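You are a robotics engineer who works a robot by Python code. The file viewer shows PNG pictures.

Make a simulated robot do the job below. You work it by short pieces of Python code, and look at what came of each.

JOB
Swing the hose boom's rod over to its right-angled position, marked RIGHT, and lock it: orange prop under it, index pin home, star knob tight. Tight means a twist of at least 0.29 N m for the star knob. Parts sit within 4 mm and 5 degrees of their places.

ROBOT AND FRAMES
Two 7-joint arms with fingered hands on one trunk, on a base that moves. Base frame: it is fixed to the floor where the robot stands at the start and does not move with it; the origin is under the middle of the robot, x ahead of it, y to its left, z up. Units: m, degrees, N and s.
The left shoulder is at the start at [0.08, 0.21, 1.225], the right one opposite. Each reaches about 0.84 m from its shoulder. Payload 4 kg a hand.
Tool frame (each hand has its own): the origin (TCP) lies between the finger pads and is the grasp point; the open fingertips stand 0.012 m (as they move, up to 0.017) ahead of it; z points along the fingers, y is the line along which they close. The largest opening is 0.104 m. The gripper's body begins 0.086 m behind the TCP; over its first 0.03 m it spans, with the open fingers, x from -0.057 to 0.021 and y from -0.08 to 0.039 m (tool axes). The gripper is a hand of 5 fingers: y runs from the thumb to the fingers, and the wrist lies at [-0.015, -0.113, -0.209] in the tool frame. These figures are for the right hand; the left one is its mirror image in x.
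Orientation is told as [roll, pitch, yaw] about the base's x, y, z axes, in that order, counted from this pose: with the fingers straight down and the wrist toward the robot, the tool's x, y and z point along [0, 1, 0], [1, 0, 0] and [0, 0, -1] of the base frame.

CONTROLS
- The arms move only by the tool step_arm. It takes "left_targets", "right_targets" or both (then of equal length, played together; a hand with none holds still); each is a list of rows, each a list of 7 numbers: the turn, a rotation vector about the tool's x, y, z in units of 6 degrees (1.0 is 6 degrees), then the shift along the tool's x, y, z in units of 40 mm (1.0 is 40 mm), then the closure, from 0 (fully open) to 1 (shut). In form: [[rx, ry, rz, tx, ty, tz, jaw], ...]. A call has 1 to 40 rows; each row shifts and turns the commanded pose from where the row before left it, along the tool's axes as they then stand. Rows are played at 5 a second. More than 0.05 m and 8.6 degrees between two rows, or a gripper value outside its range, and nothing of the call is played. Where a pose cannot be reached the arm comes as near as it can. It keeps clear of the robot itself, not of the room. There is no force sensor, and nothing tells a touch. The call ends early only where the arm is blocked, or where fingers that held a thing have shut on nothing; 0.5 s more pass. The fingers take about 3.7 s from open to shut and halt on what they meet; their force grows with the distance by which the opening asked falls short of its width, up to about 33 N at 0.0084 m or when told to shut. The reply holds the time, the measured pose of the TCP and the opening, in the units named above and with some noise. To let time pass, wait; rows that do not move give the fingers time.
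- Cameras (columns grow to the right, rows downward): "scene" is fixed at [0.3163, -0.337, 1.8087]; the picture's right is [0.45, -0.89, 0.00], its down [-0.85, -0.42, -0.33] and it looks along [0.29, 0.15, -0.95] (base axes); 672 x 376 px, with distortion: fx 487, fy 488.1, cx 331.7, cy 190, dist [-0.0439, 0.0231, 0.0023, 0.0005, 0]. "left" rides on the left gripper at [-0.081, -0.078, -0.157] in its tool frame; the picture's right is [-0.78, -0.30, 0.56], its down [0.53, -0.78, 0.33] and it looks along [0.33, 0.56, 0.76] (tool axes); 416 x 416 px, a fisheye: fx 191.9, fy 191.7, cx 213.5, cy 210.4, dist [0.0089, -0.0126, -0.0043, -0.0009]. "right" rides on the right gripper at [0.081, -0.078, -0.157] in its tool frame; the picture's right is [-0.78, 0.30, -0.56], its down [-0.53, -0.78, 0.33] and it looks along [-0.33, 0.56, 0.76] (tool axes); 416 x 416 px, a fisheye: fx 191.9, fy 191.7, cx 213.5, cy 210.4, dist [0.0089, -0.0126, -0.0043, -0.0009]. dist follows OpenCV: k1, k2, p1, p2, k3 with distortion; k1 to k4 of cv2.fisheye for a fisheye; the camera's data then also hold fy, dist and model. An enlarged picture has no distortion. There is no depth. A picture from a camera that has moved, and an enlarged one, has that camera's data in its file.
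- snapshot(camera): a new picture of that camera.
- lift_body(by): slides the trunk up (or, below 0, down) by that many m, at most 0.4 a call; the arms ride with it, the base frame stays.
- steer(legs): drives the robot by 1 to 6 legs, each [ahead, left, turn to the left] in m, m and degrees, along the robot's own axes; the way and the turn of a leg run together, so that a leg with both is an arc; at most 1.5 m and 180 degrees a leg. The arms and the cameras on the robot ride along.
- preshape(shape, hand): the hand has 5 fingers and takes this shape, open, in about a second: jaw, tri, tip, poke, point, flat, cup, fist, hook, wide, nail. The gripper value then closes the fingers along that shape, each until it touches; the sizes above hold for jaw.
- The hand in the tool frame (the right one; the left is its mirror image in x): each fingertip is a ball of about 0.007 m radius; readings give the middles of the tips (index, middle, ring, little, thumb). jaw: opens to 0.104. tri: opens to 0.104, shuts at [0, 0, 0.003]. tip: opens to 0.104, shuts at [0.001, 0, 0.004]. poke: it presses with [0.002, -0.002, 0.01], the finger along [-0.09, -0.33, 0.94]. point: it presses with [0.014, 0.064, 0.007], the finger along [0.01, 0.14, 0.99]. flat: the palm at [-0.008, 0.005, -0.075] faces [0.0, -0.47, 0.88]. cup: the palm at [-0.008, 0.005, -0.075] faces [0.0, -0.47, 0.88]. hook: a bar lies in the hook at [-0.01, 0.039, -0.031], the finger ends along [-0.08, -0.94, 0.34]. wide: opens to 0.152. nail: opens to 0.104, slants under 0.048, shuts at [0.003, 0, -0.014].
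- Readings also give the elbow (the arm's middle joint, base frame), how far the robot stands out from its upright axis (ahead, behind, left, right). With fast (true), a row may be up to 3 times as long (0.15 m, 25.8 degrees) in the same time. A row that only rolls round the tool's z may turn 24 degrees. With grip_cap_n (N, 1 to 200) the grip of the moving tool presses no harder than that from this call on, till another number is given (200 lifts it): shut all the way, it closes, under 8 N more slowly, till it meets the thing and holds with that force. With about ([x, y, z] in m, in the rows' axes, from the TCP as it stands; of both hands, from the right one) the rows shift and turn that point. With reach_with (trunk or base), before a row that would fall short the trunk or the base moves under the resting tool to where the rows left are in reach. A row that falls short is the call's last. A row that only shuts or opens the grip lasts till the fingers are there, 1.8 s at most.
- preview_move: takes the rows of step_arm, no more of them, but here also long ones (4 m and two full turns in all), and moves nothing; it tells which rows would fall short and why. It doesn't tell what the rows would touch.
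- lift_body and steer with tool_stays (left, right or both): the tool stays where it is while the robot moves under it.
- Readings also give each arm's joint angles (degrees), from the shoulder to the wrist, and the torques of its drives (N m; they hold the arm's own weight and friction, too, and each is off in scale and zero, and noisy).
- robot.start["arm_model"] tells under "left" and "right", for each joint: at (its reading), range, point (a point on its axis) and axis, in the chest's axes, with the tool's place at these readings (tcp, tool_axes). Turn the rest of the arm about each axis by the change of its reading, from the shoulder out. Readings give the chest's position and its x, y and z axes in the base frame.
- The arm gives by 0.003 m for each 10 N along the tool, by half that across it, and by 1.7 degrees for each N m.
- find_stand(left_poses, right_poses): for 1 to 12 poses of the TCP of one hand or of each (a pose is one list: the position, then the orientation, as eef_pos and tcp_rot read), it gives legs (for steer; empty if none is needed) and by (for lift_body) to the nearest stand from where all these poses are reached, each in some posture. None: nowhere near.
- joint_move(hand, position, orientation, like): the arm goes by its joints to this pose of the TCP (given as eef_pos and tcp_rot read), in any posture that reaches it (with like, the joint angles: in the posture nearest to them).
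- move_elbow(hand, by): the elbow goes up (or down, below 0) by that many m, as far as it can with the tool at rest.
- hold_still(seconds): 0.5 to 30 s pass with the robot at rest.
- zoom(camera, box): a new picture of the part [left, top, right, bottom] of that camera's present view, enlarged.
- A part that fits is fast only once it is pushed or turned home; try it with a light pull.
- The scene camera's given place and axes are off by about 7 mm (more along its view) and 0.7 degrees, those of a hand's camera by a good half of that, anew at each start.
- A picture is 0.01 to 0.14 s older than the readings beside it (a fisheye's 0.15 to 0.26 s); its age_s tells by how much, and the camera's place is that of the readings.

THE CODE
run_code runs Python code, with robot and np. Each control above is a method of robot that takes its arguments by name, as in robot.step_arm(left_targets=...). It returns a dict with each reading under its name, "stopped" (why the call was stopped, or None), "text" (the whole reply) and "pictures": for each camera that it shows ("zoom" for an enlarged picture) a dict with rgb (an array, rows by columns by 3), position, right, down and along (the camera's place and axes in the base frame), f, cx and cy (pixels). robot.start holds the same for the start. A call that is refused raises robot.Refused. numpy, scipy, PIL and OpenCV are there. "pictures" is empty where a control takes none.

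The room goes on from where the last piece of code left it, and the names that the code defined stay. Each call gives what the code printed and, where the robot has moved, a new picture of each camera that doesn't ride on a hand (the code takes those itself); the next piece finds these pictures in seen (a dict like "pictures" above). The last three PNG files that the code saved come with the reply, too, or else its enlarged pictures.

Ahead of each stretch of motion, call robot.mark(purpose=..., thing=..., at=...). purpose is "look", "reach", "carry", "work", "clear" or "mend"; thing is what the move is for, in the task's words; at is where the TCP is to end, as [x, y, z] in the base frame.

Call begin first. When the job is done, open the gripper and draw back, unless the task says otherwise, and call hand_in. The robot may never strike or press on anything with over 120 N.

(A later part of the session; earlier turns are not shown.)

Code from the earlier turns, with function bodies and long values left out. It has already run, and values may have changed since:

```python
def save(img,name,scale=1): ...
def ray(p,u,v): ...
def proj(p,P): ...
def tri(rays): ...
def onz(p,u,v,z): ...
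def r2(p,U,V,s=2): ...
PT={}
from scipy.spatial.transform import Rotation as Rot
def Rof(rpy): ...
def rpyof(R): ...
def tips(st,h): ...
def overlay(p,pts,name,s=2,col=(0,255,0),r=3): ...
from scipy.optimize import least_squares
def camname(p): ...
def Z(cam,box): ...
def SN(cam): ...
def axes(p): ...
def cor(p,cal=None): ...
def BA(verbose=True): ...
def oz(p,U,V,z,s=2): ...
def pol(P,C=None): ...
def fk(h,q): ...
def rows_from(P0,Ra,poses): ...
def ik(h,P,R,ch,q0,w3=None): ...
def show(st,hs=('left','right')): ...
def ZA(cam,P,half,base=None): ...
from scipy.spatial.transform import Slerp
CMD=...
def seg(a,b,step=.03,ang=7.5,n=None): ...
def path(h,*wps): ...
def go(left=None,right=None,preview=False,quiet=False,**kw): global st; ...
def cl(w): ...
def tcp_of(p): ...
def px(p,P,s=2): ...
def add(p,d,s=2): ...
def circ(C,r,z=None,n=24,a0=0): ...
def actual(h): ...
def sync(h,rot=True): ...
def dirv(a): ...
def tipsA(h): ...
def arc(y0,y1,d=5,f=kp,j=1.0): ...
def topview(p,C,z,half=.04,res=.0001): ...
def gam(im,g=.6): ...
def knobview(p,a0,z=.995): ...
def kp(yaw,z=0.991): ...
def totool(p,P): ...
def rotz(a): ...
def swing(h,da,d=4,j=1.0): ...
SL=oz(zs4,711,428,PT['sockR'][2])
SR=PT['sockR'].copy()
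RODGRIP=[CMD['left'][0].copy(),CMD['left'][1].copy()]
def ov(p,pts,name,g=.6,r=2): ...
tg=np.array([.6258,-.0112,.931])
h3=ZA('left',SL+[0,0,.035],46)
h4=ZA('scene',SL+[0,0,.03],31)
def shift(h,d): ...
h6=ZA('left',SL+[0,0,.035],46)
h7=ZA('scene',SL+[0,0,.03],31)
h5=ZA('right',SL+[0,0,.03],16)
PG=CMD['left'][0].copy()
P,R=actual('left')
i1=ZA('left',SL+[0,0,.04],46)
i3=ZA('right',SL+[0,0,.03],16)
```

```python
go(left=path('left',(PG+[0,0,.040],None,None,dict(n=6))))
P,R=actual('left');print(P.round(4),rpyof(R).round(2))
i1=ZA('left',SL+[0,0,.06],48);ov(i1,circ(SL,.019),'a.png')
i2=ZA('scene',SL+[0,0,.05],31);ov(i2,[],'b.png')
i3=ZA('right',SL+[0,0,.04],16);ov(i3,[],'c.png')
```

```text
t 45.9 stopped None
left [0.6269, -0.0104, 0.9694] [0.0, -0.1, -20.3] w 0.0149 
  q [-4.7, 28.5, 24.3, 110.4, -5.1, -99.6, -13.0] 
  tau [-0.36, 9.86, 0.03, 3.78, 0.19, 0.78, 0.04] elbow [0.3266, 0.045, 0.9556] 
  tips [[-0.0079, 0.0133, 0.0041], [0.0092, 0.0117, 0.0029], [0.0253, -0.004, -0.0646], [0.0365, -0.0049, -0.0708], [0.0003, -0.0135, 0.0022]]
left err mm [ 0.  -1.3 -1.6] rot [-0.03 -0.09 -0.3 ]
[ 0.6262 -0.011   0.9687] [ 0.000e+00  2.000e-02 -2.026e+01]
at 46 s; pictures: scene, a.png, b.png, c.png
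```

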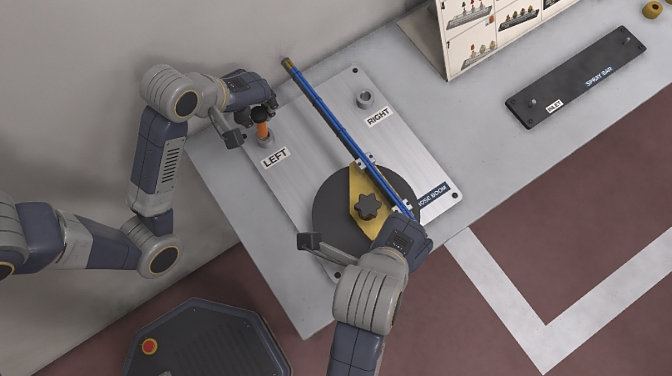

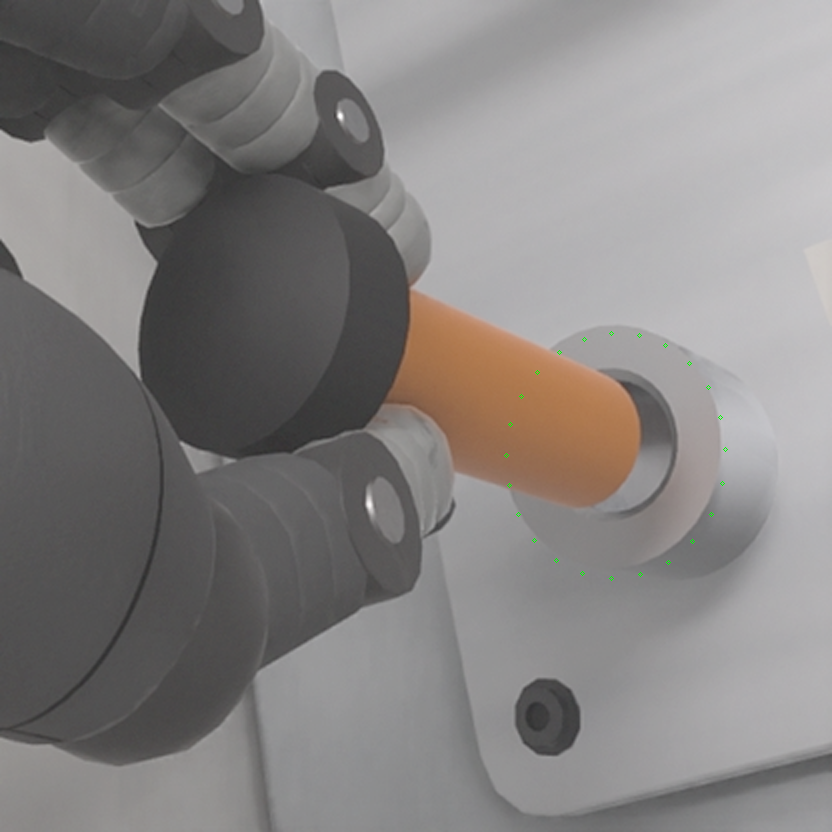

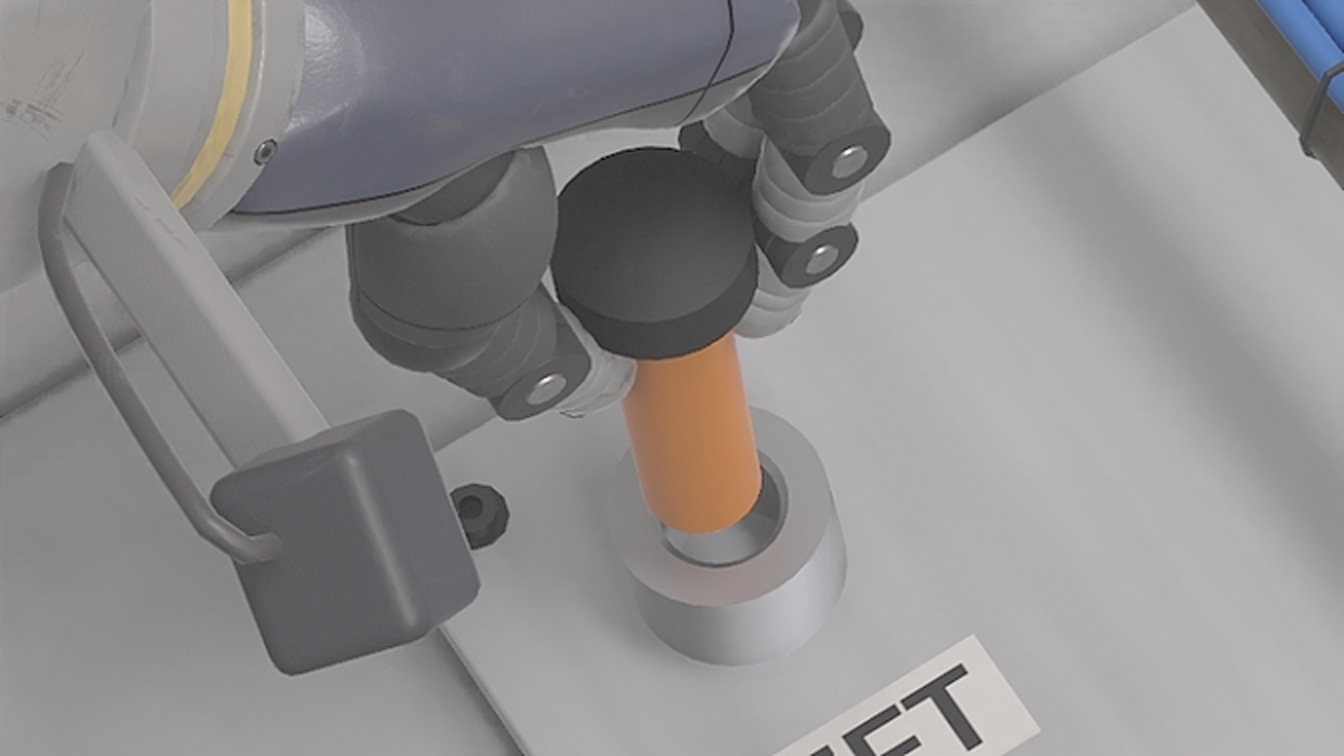

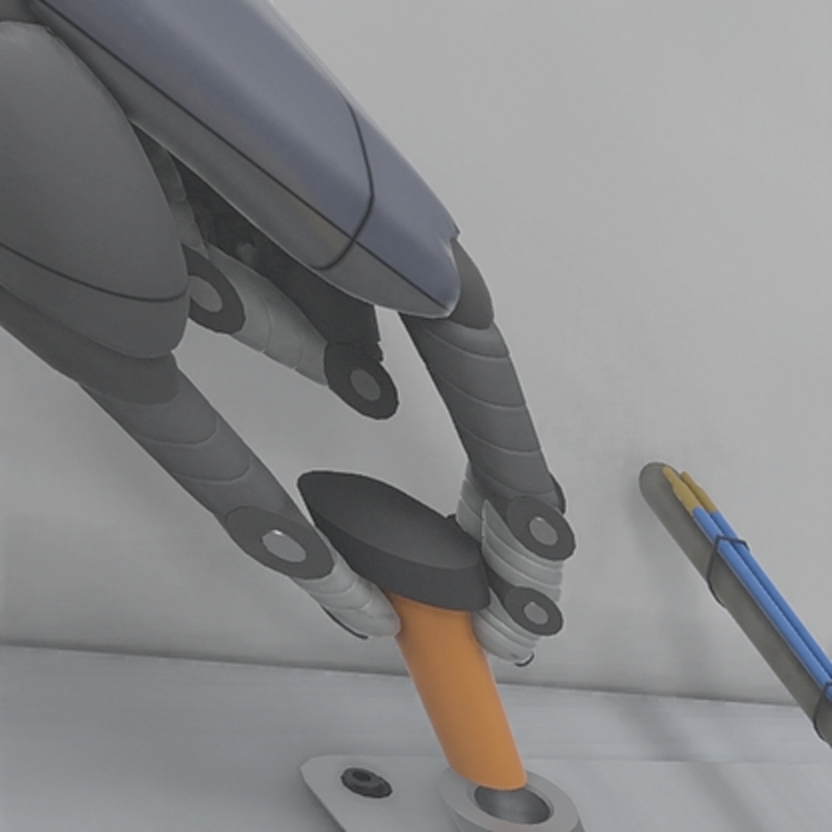

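```python
def anchored(p,U,V,P):
    q=cor(p);o,d=r2(q,U,V);q['position']=q['position']+(P-(o+d*((P-o)@d)));return q
def fitcyl(data,B0,L0,r0,rh,fixL=None):
    # data: (pic,kind,[(U,V)..]) kind: side,bot,top
    Rr=[(kind,r2(p,*uv)) for p,kind,uvs in data for uv in uvs]
    def f(x):
        B=x[:3];a=np.array([x[3],x[4],1.]);a/=np.linalg.norm(a);L=x[5];r=x[6];e=[]
        for kind,(o,d) in Rr:
            if kind=='side':
                n=np.cross(d,a);e.append(abs((B-o)@n)/np.linalg.norm(n)-r)
            else:
                C=B if kind=='bot' else B+a*L;t=((C-o)@a)/(d@a)
                e.append(np.linalg.norm(o+d*t-C)-(r if kind=='bot' else rh))
        e.append((r-r0)*.3);e.append((L-L0)*(3 if fixL else .05))
        return np.array(e)*1000
    s=least_squares(f,np.r_[B0,0,0,L0,r0],x_scale=[.001]*3+[.02]*2+[.001]*2)
    a=np.array([s.x[3],s.x[4],1.]);a/=np.linalg.norm(a)
    print('B',s.x[:3].round(4),'tilt',np.degrees(s.x[3:5]).round(1),'L,r',s.x[5:].round(4),'rms',s.fun.std().round(2),'max',abs(s.fun).max().round(2))
    return s.x[:3],a
uv=px(i1,SL)+[-3,-9];q1=anchored(i1,*uv,SL);q2=cor(i2);q3=anchored(i3,367,782,PT['scrFL'])
data=[(q1,'side',[(420,291),(520,334),(605,374),(460,473),(520,492),(560,504)]),(q1,'bot',[(630,397),(641,435),(628,478),(590,505)]),
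(q1,'top',[(141,350),(165,250),(270,175),(335,205),(350,270),(335,345),(290,410),(170,425)]),
(q2,'side',[(624,405),(641,490),(736,345),(761,475)]),(q2,'bot',[(660,520),(700,533),(745,517)]),(q2,'top',[(553,240),(590,168),(655,147),(752,235),(725,298),(655,323),(585,300)]),
(q3,'side',[(402,645),(448,755),(490,665),(525,772)]),(q3,'bot',[(500,790),(465,778)])]
B,a=fitcyl(data,SL+[0,0,.015],.077,.01,.016)
B_,a_=fitcyl(data[:6],SL+[0,0,.015],.077,.01,.016)
B_,a_=fitcyl(data[:3],SL+[0,0,.015],.077,.01,.016)
T,R=tcp_of(i1);T=T+(q1['position']-cor(i1)['position']);print(T)
Bt=R.T@(B-T);at=R.T@a;print(Bt,at)
```

```text
B [ 0.6225 -0.0122  0.9131] tilt [5.8 0.6] L,r [0.0755 0.0098] rms 0.44 max 1.33
B [ 0.6238 -0.0116  0.9112] tilt [5.3 0.4] L,r [0.0764 0.0101] rms 0.29 max 0.61
B [ 0.6239 -0.0116  0.9107] tilt [5.1 0.5] L,r [0.077  0.0102] rms 0.15 max 0.37
[ 0.62497498 -0.01028355  0.96830654]
[-0.00262035 -0.00161558  0.0552235 ] [ 0.04446278  0.09137401 -0.99482353]
at 46 s; pictures: none, as the robot has not moved
```

```python
B,a=fitcyl(data[:6],SL+[0,0,.015],.077,.01,.016)
Bt=R.T@(B-T);at=R.T@a
def align(R,at):
    a=R@at;ax=np.cross(a,[0,0,1.]);return Rot.from_rotvec(ax/np.linalg.norm(ax)*np.arccos(a[2])).as_matrix()@R
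Rn=align(CMD['left'][1],at);print(rpyof(Rn))
tg=SR+[0,0,.014]-Rn@Bt;print(tg)
CMD['left'][0]=T.copy()+[.0005,0,.0005]
Rm=Slerp([0,1],Rot.from_matrix([CMD['left'][1],Rn]))(.5).as_matrix()
go(left=path('left',([.632,-.016,1.0],None,None,dict(n=1)),([.648,-.03,1.034],Rm,None,dict(n=1)),([.68,-.056,1.06],Rn,None,dict(n=2)),([.752,-.115,1.06],None,None,dict(n=3)),([.785,-.141,1.036],None,None,dict(n=2)),(tg+[-.002,.002,.028],None,None,dict(n=2)),(tg,None,None,dict(n=3))))
P,R=actual('left');print(P.round(4),rpyof(R).round(2))
j1=ZA('left',SR+[0,0,.06],48);ov(j1,circ(SR,.019),'a.png')
j2=ZA('scene',SR+[0,0,.04],31);ov(j2,circ(SR,.019),'b.png')
j3=ZA('right',SR+[0,0,.035],24);ov(j3,circ(SR,.019),'c.png')
```

```text
B [ 0.6238 -0.0116  0.9112] tilt [5.3 0.4] L,r [0.0764 0.0101] rms 0.29 max 0.61
[  2.1773303   -4.78945048 -20.09106732]
[ 0.79911354 -0.15466193  0.96790917]
t 49.2 stopped None
left [0.8001, -0.1563, 0.9678] [2.0, -4.7, -19.9] w 0.0142 
  q [-3.4, 56.0, 14.7, 57.2, -15.2, -69.8, 0.0] 
  tau [-0.09, 15.72, -0.04, 5.77, 0.04, 0.92, -0.03] elbow [0.4212, -0.0066, 1.0391] 
  tips [[-0.009, 0.0139, 0.0034], [0.0081, 0.0127, 0.0035], [0.0253, -0.004, -0.0646], [0.0365, -0.0049, -0.0708], [0.0002, -0.0132, 0.002]]
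left err mm [ 1.  -1.6 -0.1] rot [-0.14  0.14  0.18]
[ 0.8013 -0.1568  0.9682] [  2.1   -4.79 -19.91]
at 49 s; pictures: scene, a.png, b.png, c.png
```

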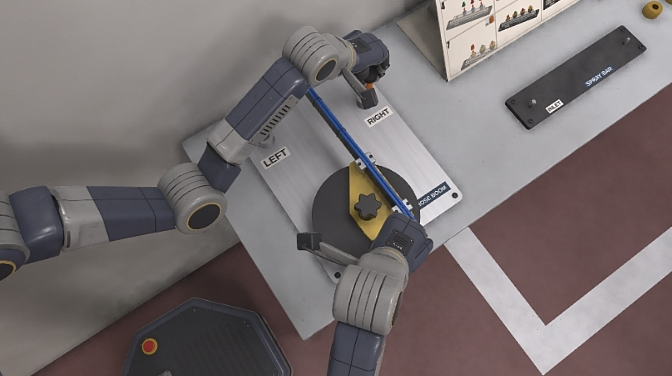

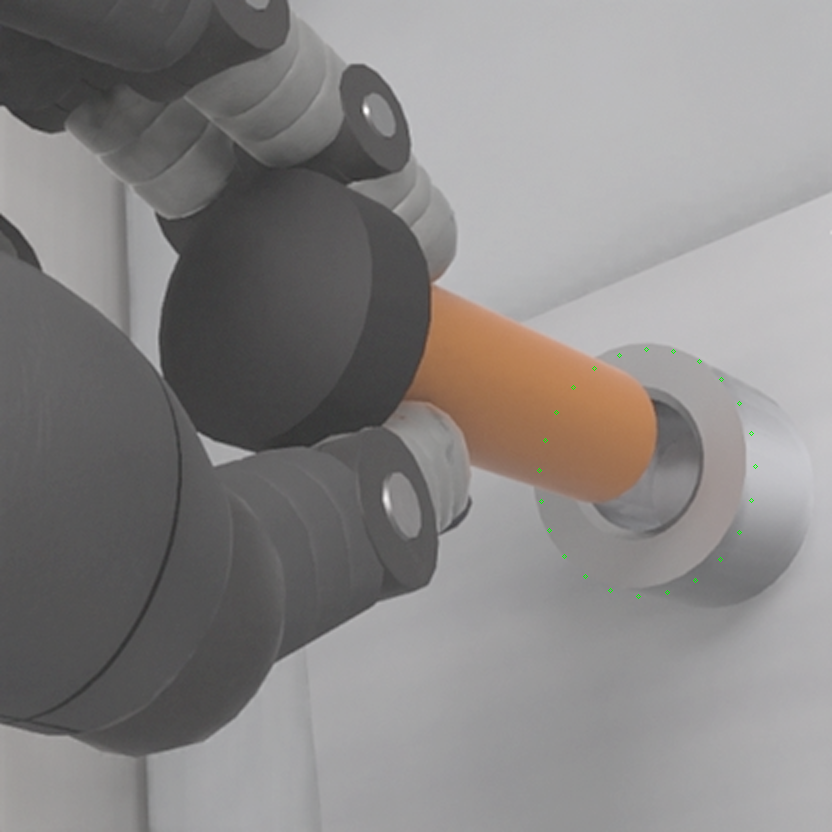

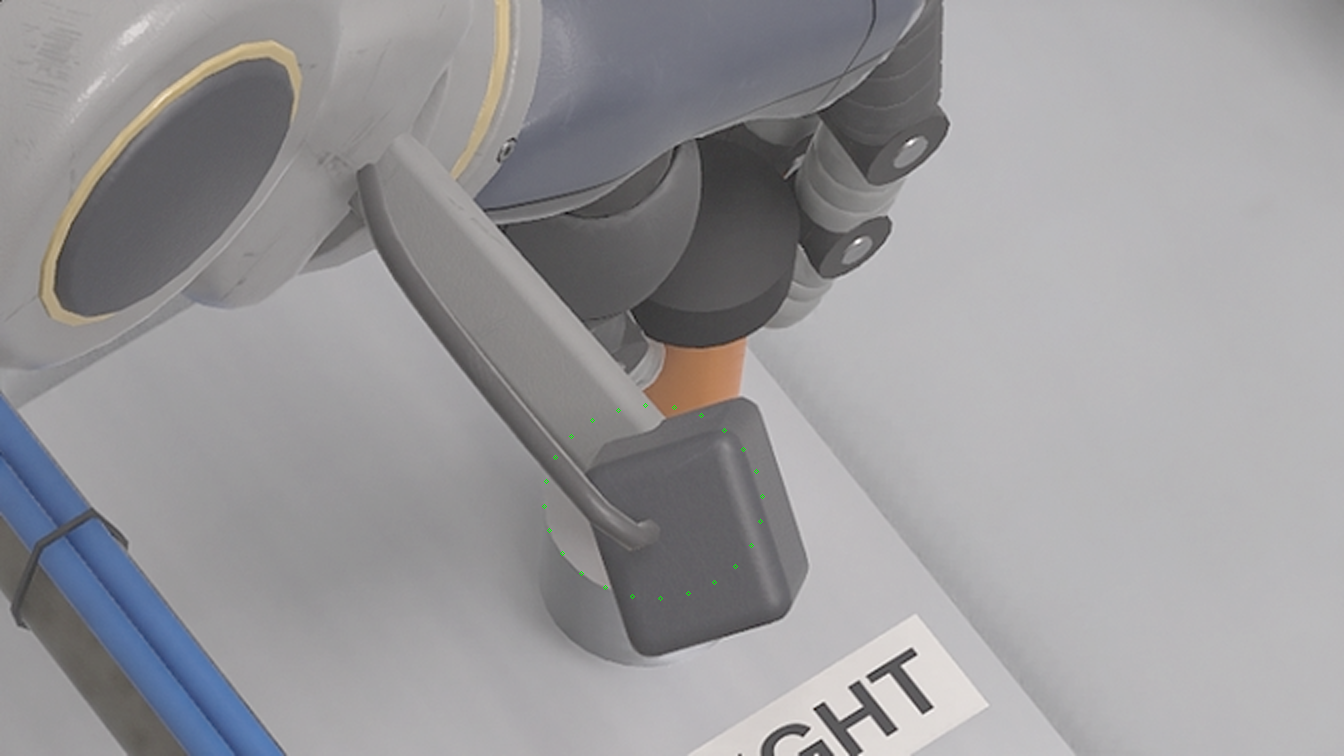

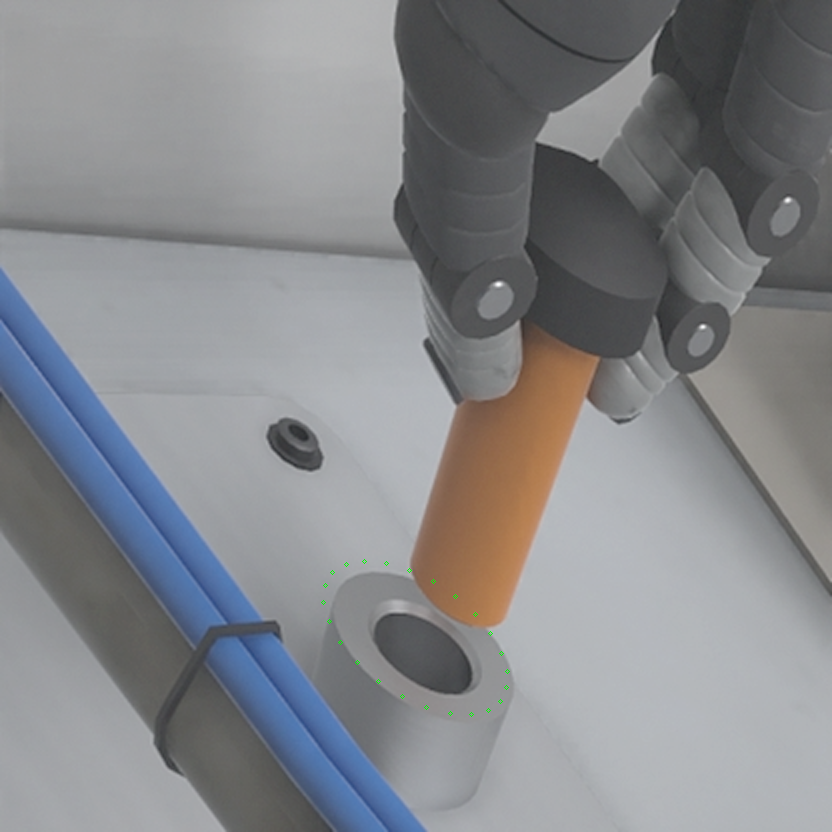

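```python
def ringc(p,C,r): 
    u=np.array([px(p,P) for P in circ(C,r,n=72)]);return (u.max(0)+u.min(0))/2
print(ringc(j1,SR,.019),ringc(j3,SR,.019))
q1=anchored(j1,*(px(j1,SR)+np.array([640,466])-ringc(j1,SR,.019)),SR);q3=anchored(j3,*(px(j3,SR)+np.array([422.5,646])-ringc(j3,SR,.019)),SR);q2=cor(j2)
data=[(q1,'side',[(440,285),(540,330),(625,371),(476,468),(540,488),(580,500)]),(q1,'bot',[(647,393),(657,430),(645,472),(605,501)]),
(q1,'top',[(161,345),(185,245),(292,169),(357,200),(371,265),(356,340),(311,404),(190,419)]),
(q3,'side',[(456,412),(414,555),(585,402),(510,605)]),(q3,'bot',[(425,595),(455,620),(487,627)]),(q3,'top',[(570,152),(630,200),(665,265),(635,298),(570,280)]),
(q2,'side',[(745,350),(741,392)])]
B,a=fitcyl(data,SR+[0,0,.015],.0765,.01,.016);print((B-SR)*1000)
B_,a_=fitcyl(data[:3],SR+[0,0,.015],.0765,.01,.016,fixL=True);print((B_-SR)*1000)
T,R=tcp_of(j1);T=T+(q1['position']-cor(j1)['position']);print((T+R@Bt-SR)*1000)
```

```text
[647.  472.1] [415.1 637.4]
B [ 0.8017 -0.1586  0.9152] tilt [-0.7  0.1] L,r [0.0746 0.01  ] rms 0.46 max 1.57
[-1.50320226 -3.02073302 18.23156794]
B [ 0.8037 -0.1575  0.9107] tilt [-0.2 -0.2] L,r [0.0765 0.0102] rms 0.15 max 0.39
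[ 0.55241574 -1.85301768 13.74298942]
[ 0.93093333 -2.25417596 13.65015514]
at 49 s; pictures: none, as the robot has not moved
```

```python
go(left=path('left',(CMD['left'][0]+[.0004,.0023,-.010],None,None,dict(n=2))))
P,R=actual('left');print(P.round(4),rpyof(R).round(2))
j1=ZA('left',SR+[0,0,.012],24);ov(j1,[],'a.png',g=.8)
j3=ZA('right',SR+[0,0,.008],13);ov(j3,[],'c.png',g=.8)
```

```text
t 50.6 stopped None
left [0.8036, -0.1527, 0.9595] [2.0, -4.7, -19.9] w 0.0145 
  q [-3.0, 55.1, 14.8, 56.9, -14.9, -68.7, -0.2] 
  tau [-0.26, 16.22, -0.17, 5.53, 0.06, 0.91, -0.02] elbow [0.4199, -0.0072, 1.0373] 
  tips [[-0.009, 0.0139, 0.0034], [0.0081, 0.0127, 0.0035], [0.0253, -0.004, -0.0646], [0.0365, -0.0049, -0.0708], [0.0003, -0.0131, 0.0022]]
left err mm [ 4.1 -0.3  1.6] rot [-0.14  0.14  0.18]
[ 0.8016 -0.1545  0.959 ] [  2.03  -4.82 -20.  ]
at 51 s; pictures: scene, a.png, c.png
```

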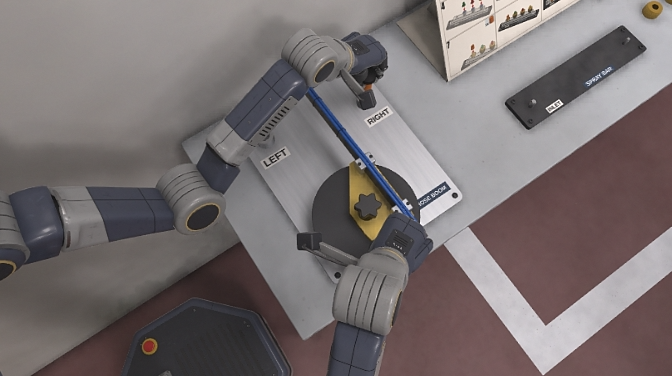

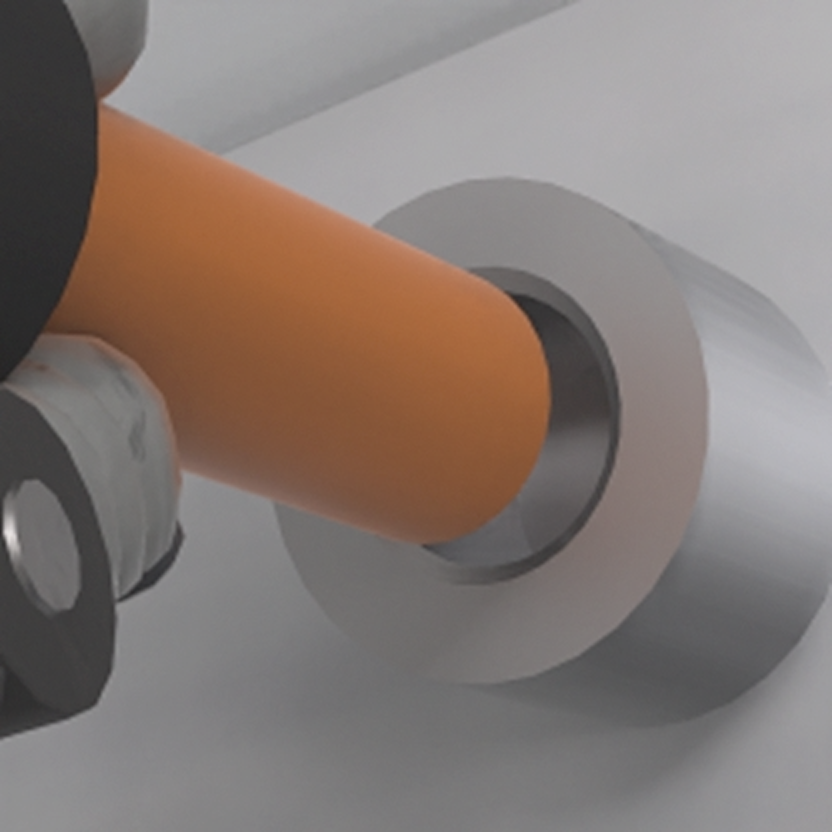

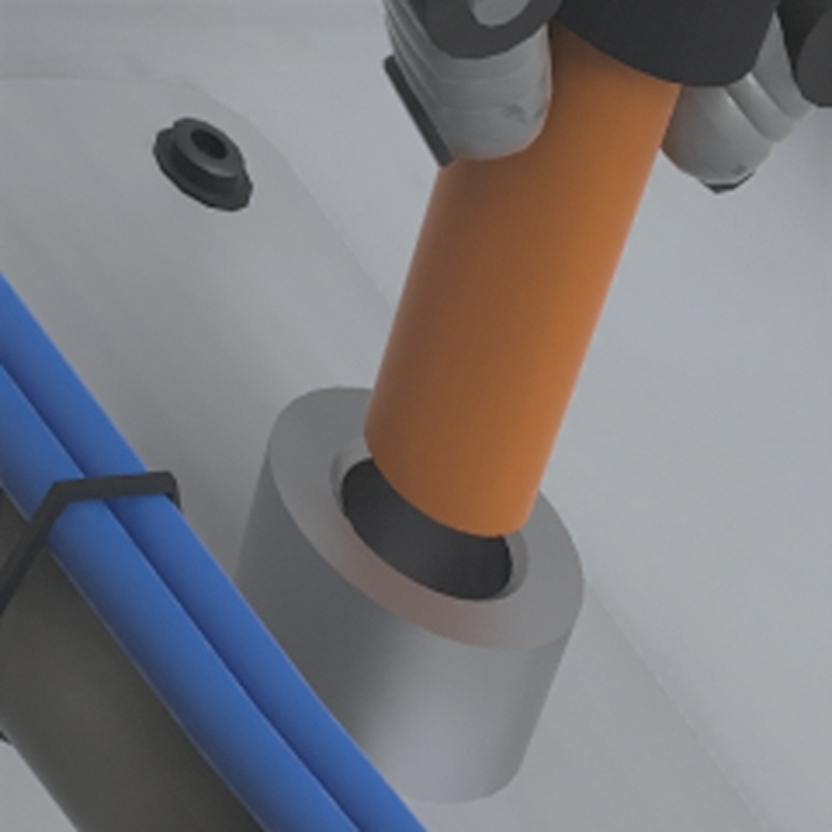

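```python
def anch_ring(p,uv,C,r): return anchored(p,*(px(p,C)+np.array(uv)-ringc(p,C,r)),C)
q1=anchored(j1,490,425,SR);q3=anch_ring(j3,(426.5,518.5),SR,.019)
data=[(q1,'side',[(120,107),(300,193),(470,270),(190,471),(280,503),(380,538)]),(q1,'bot',[(515,300),(543,350),(550,410),(525,487),(480,530),(430,544)]),
(q3,'side',[(438,180),(368,415),(660,158),(533,510)]),(q3,'bot',[(378,470),(410,505),(450,528),(495,537)])]
B,a=fitcyl(data,SR+[0,0,.005],.0765,.01,.016);print((B-SR)*1000)
overlay(q1,circ(SR,.019)+circ(SR,.0118),'a.png',r=2)
```

```text
B [ 0.8037 -0.1553  0.9047] tilt [-4.4 -1.5] L,r [0.0765 0.0099] rms 0.22 max 0.52
[0.55708649 0.36129104 7.76627144]
at 51 s; pictures: a.png
```

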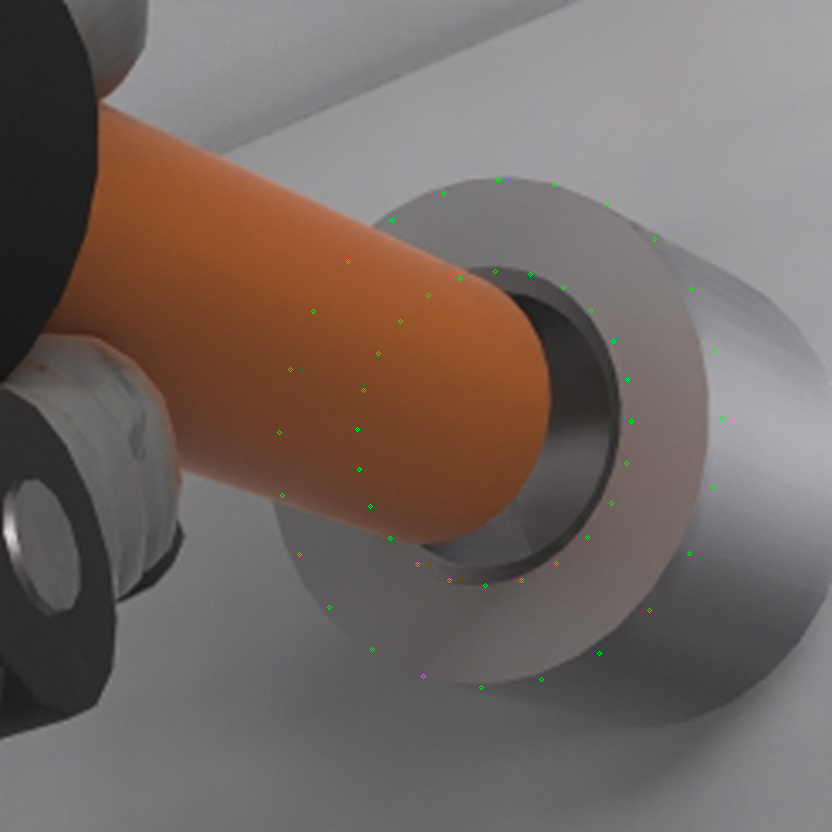

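```python
go(left=path('left',(CMD['left'][0]+[0,0,-.015],None,None,dict(n=5))))
P,R=actual('left');print(P.round(4),rpyof(R).round(2))
j1=ZA('left',SR+[0,0,.045],48);ov(j1,[],'a.png',g=.7)
j3=ZA('right',SR+[0,0,.035],24);ov(j3,[],'c.png',g=.7)
```

```text
t 51.9 stopped None
left [0.8029, -0.1514, 0.9454] [2.0, -4.7, -19.9] w 0.0145 
  q [-3.8, 53.9, 16.8, 56.4, -15.8, -66.6, -0.8] 
  tau [-0.39, 15.91, -0.55, 5.12, 0.01, 0.83, 0.05] elbow [0.4141, -0.0082, 1.035] 
  tips [[-0.009, 0.0139, 0.0034], [0.0081, 0.0127, 0.0035], [0.0253, -0.004, -0.0646], [0.0365, -0.0049, -0.0708], [-0.0006, -0.0136, 0.0025]]
left err mm [3.4 1.  2.5] rot [-0.14  0.14  0.18]
[ 0.801  -0.1532  0.946 ] [  2.16  -4.76 -19.95]
at 52 s; pictures: scene, a.png, c.png
```

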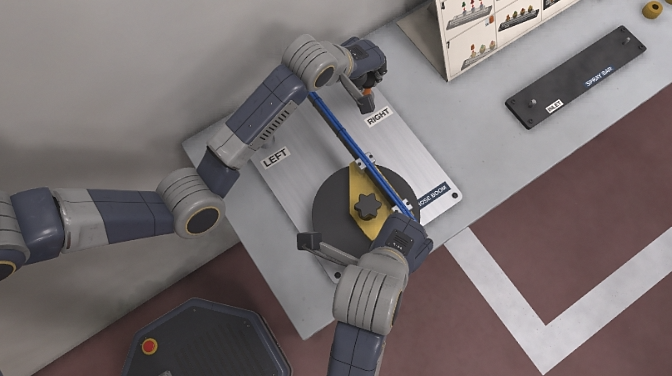

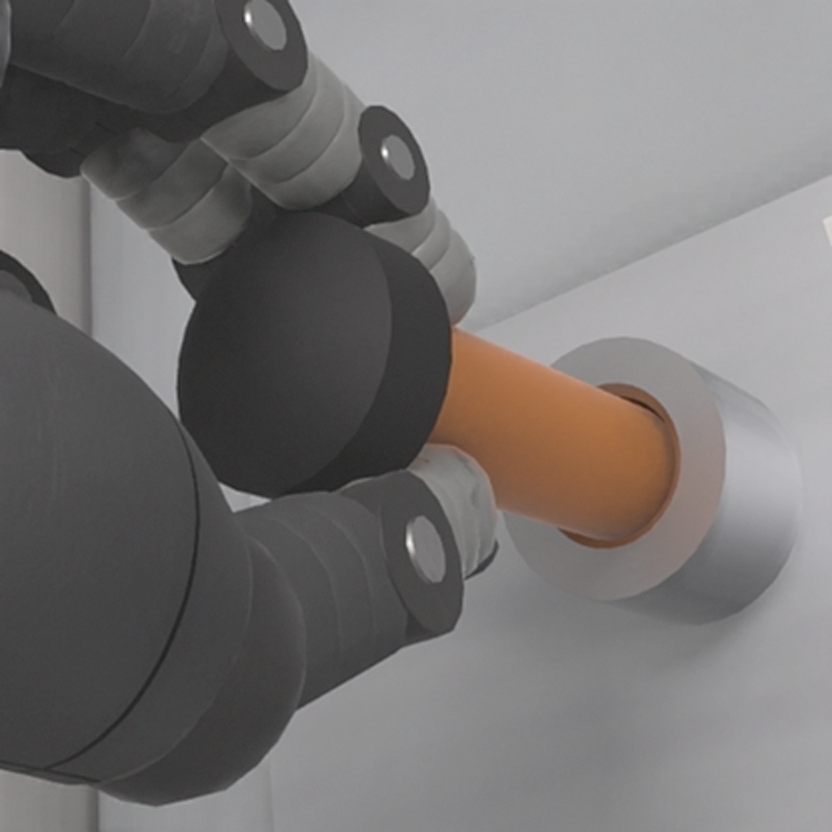

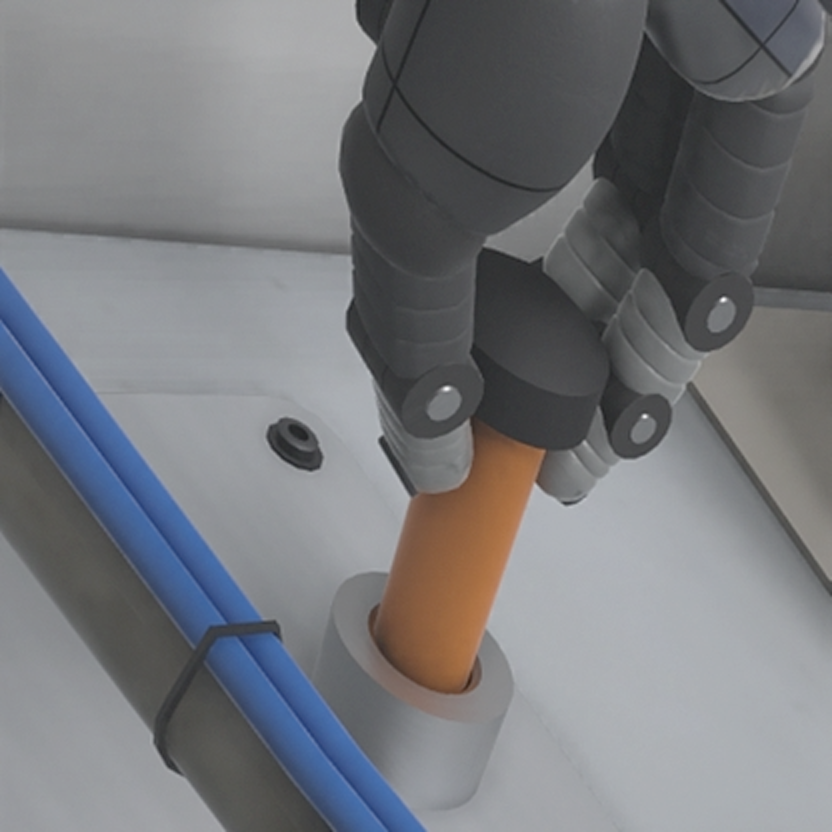

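```python
go(left=path('left',(CMD['left'][0]+[.0002,-.001,-.0185],None,None,dict(n=5))))
P,R=actual('left');print(P.round(4),rpyof(R).round(2))
j1=ZA('left',SR+[0,0,.035],48);ov(j1,circ(SR,.016,.949)+circ(SR,.019),'a.png',g=.7)
j3=ZA('right',SR+[0,0,.035],24);q=anch_ring(j3,(422.5,646),SR,.019);overlay(q,circ(SR,.016,.949)+circ(SR,.019),'c.png',r=2)
```

```text
t 53.1 stopped None
left [0.8018, -0.153, 0.9268] [2.0, -4.7, -19.9] w 0.0145 
  q [-3.7, 52.7, 16.8, 54.9, -15.6, -63.9, -0.4] 
  tau [0.0, 15.6, -0.27, 5.34, 0.05, 0.96, 0.02] elbow [0.4107, -0.0038, 1.0265] 
  tips [[-0.009, 0.0139, 0.0034], [0.0081, 0.0127, 0.0035], [0.0253, -0.004, -0.0646], [0.0365, -0.0049, -0.0708], [-0.0006, -0.0136, 0.0025]]
left err mm [2.1 0.4 2.4] rot [-0.14  0.14  0.18]
[ 0.8005 -0.1525  0.9264] [  2.02  -4.7  -19.87]
at 53 s; pictures: scene, a.png, c.png
```

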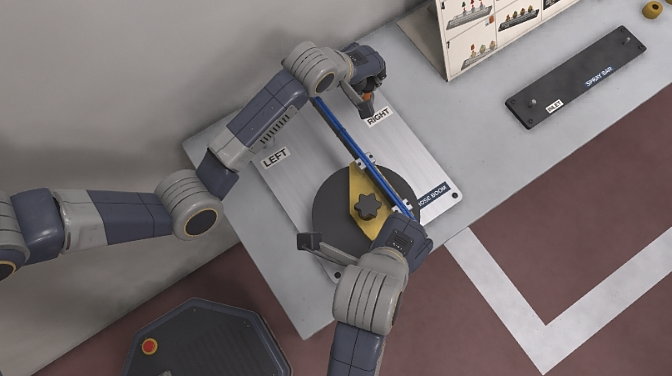

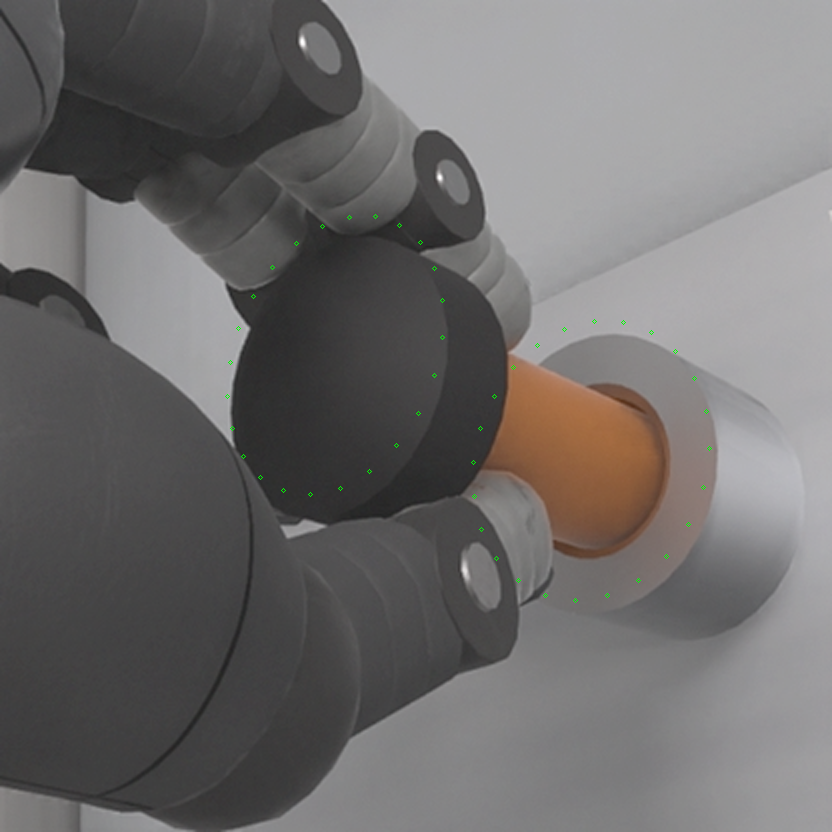

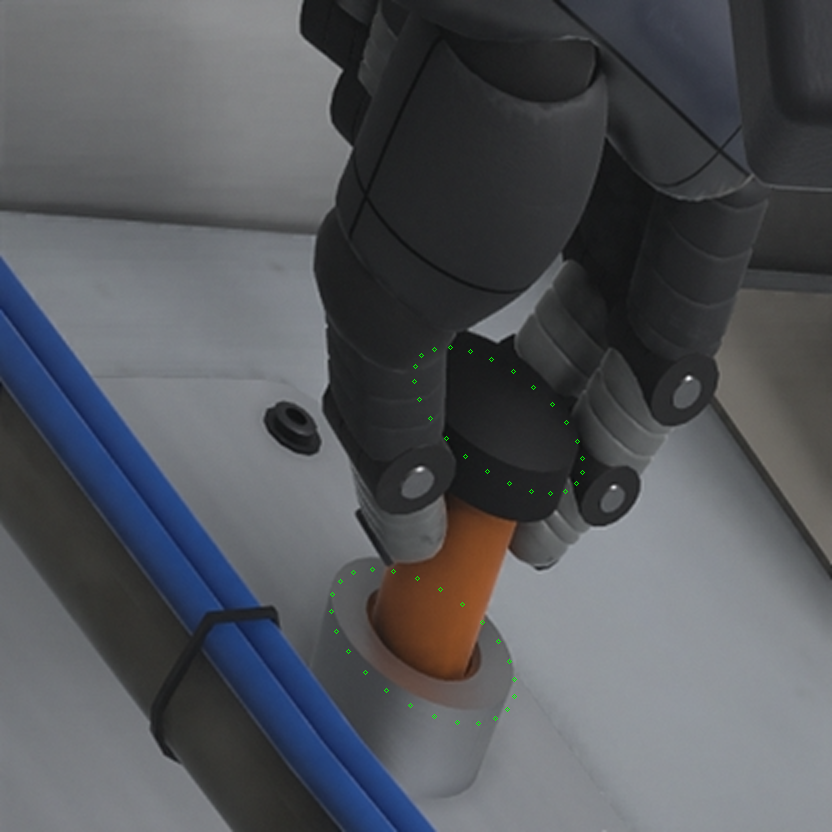

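```python
robot.mark(purpose="work",thing="orange prop",at=list(CMD['left'][0]+[0,0,-.003]))
go(left=path('left',(CMD['left'][0]+[0,0,-.003],None,None,dict(n=2))))
P,R=actual('left');print(P.round(4),rpyof(R).round(2))
j4=ZA('left',SR+[0,0,.035],48);j5=ZA('right',SR+[0,0,.035],24)
save(gam(np.hstack([j1['rgb'],j4['rgb']]),.7),'a.png',1.8);save(gam(np.hstack([j3['rgb'],j5['rgb']]),.7),'b.png',1.8)
print([(p['f'],p['cx'],p['cy']) for p in(j1,j4,j3,j5)])
```

```text
t 53.7 stopped None
left [0.8017, -0.1522, 0.9269] [2.2, -4.9, -19.9] w 0.0145 
  q [-3.8, 52.7, 16.7, 54.8, -15.7, -63.7, -0.2] 
  tau [-1.07, 13.93, -0.19, 3.8, 0.25, 0.48, 0.06] elbow [0.4107, -0.0038, 1.0265] 
  tips [[-0.009, 0.0139, 0.0034], [0.0081, 0.0127, 0.0035], [0.0253, -0.004, -0.0646], [0.0365, -0.0049, -0.0708], [-0.0006, -0.0136, 0.0025]]
left err mm [2.  1.2 5.5] rot [-0.02 -0.11  0.19]
[ 0.8021 -0.1533  0.9264] [  2.15  -4.95 -20.02]
[(764.5, 232.9, 63.9), (763.6, 228.0, 59.7), (899.7, 541.0, 908.4), (899.7, 541.0, 908.4)]
at 54 s; pictures: scene, a.png, b.png
```

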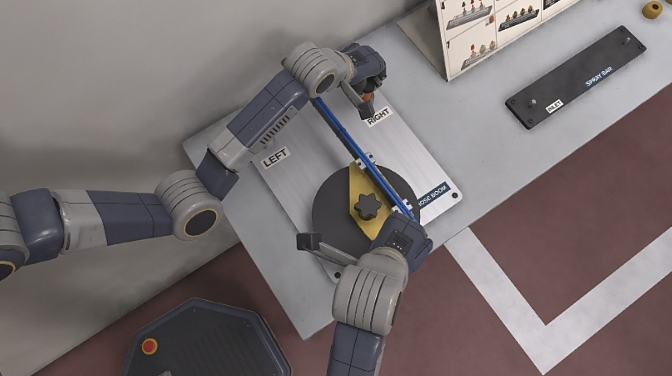

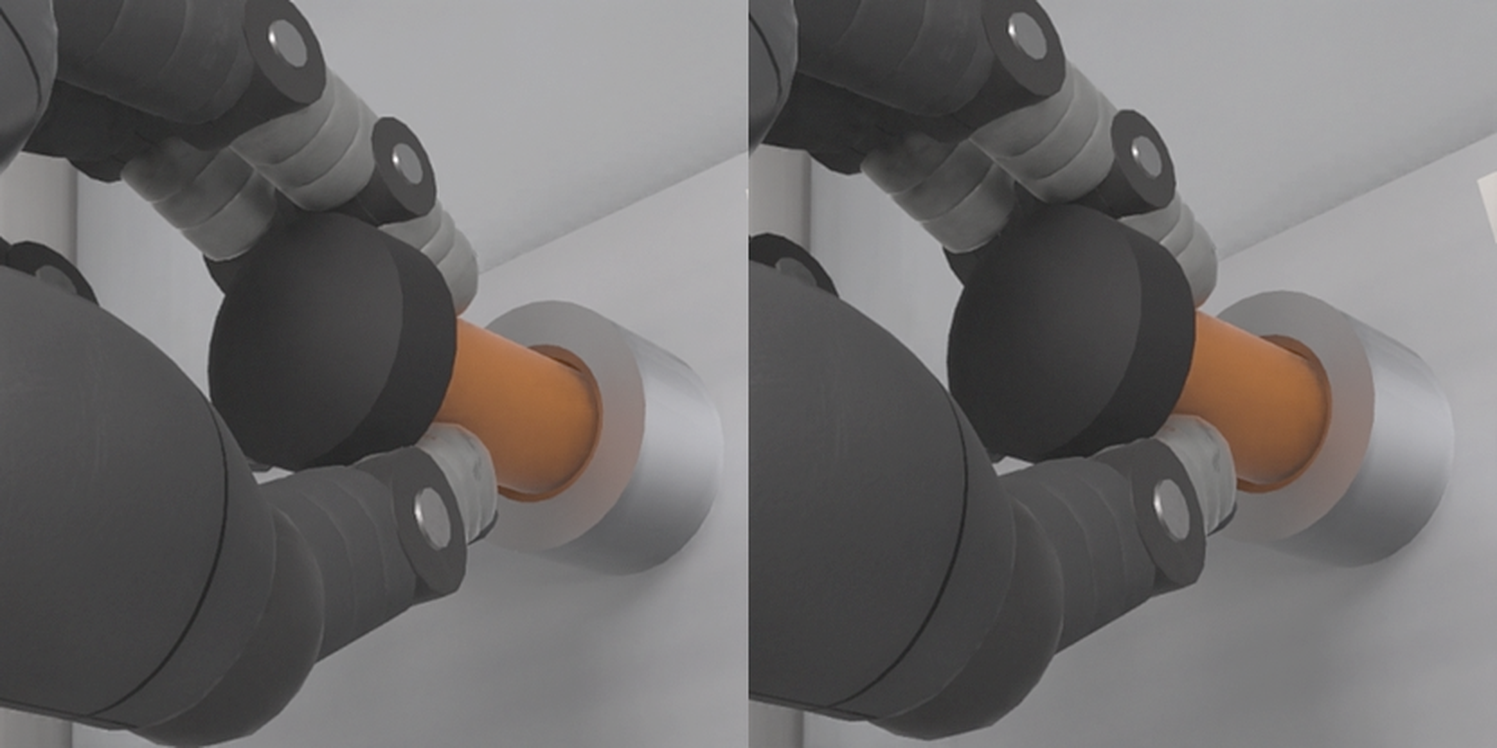

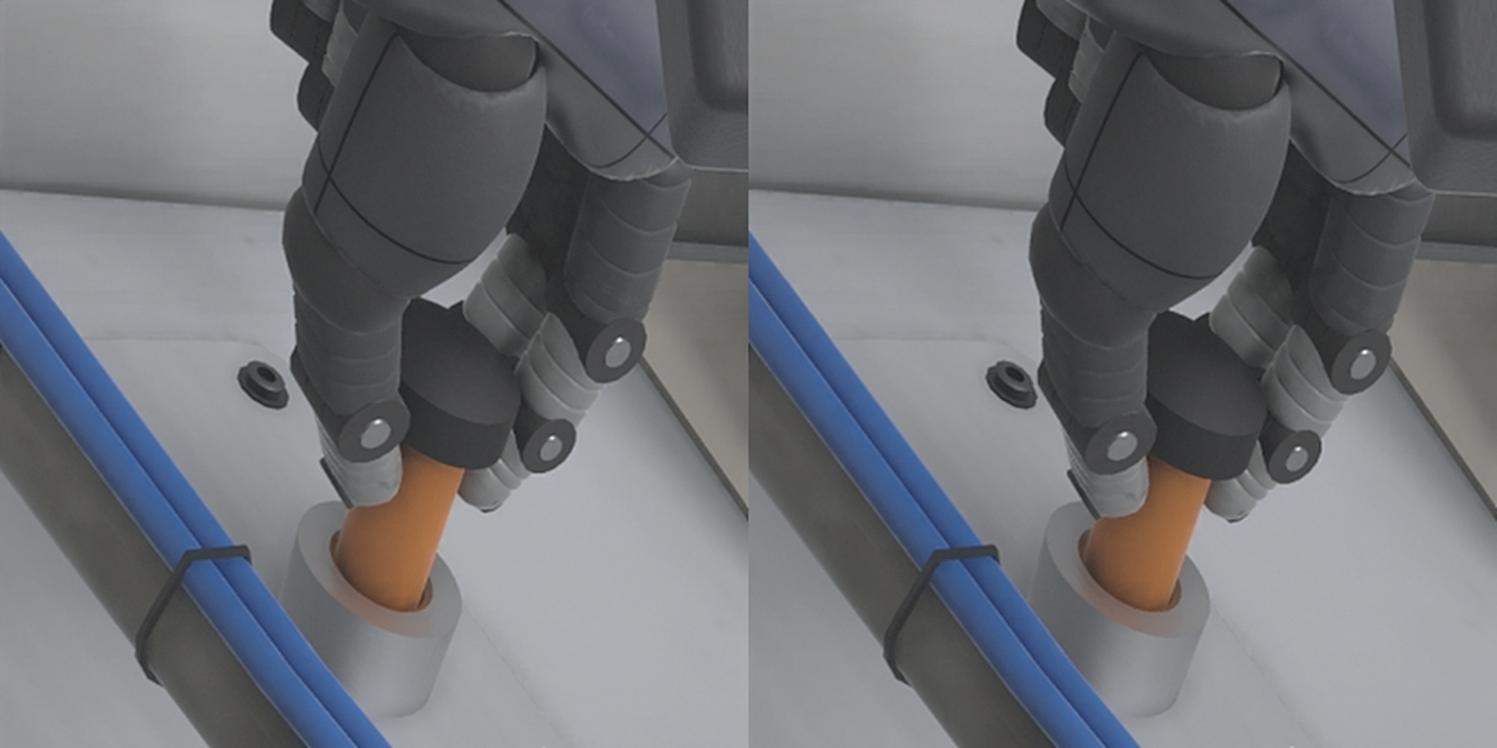

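```python
CMD['left'][0]=CMD['left'][0]+[.0015,.0005,.0015]
G1=RODGRIP[0]+[0,.001,.0005]
robot.mark(purpose="reach",thing="hose boom's rod",at=list(G1))
P=CMD['left'][0]
go(left=path('left',(P+[0,0,.002],None,cl(.052)),(P+[0,0,.05],None,None,dict(n=2)),(P+[-.015,.004,.078],None,None,dict(n=1)),(G1+[.012,-.004,.038],RODGRIP[1],None,dict(n=3)),(G1+[0,0,.024],None,cl(.046),dict(n=1)),(G1,None,cl(.042),dict(n=2)),(None,None,None)))
P,R=actual('left');print(P.round(4),rpyof(R).round(2))
k1=ZA('left',G1,50);ov(k1,list(tipsA('left'))+[P+R@np.array([t,0,.003]) for t in np.arange(-.06,.05,.02)],'a.png',g=.8)
k2=ZA('scene',SR+[0,0,.03],31);ov(k2,circ(SR,.016,.949)+circ(SR,.019),'b.png')
```

```text
t 56.1 stopped None
left [0.6967, -0.1236, 0.9682] [-0.2, 0.1, -28.6] w 0.0409 
  q [-7.2, 42.8, 17.9, 84.3, -7.0, -88.5, -10.5] 
  tau [0.04, 12.49, 0.03, 4.59, 0.21, 0.8, 0.0] elbow [0.3698, 0.0037, 0.9919] 
  tips [[-0.0091, 0.0276, 0.0039], [0.0092, 0.0284, 0.0037], [0.025, -0.0063, -0.0551], [0.0355, -0.0081, -0.0607], [0.0001, -0.0289, 0.003]]
left err mm [ 0.6 -0.1  0.5] rot [-0.13  0.18 -0.03]
[ 0.6957 -0.1247  0.9682] [-1.000e-02  2.100e-01 -2.858e+01]
at 56 s; pictures: scene, a.png, b.png
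```

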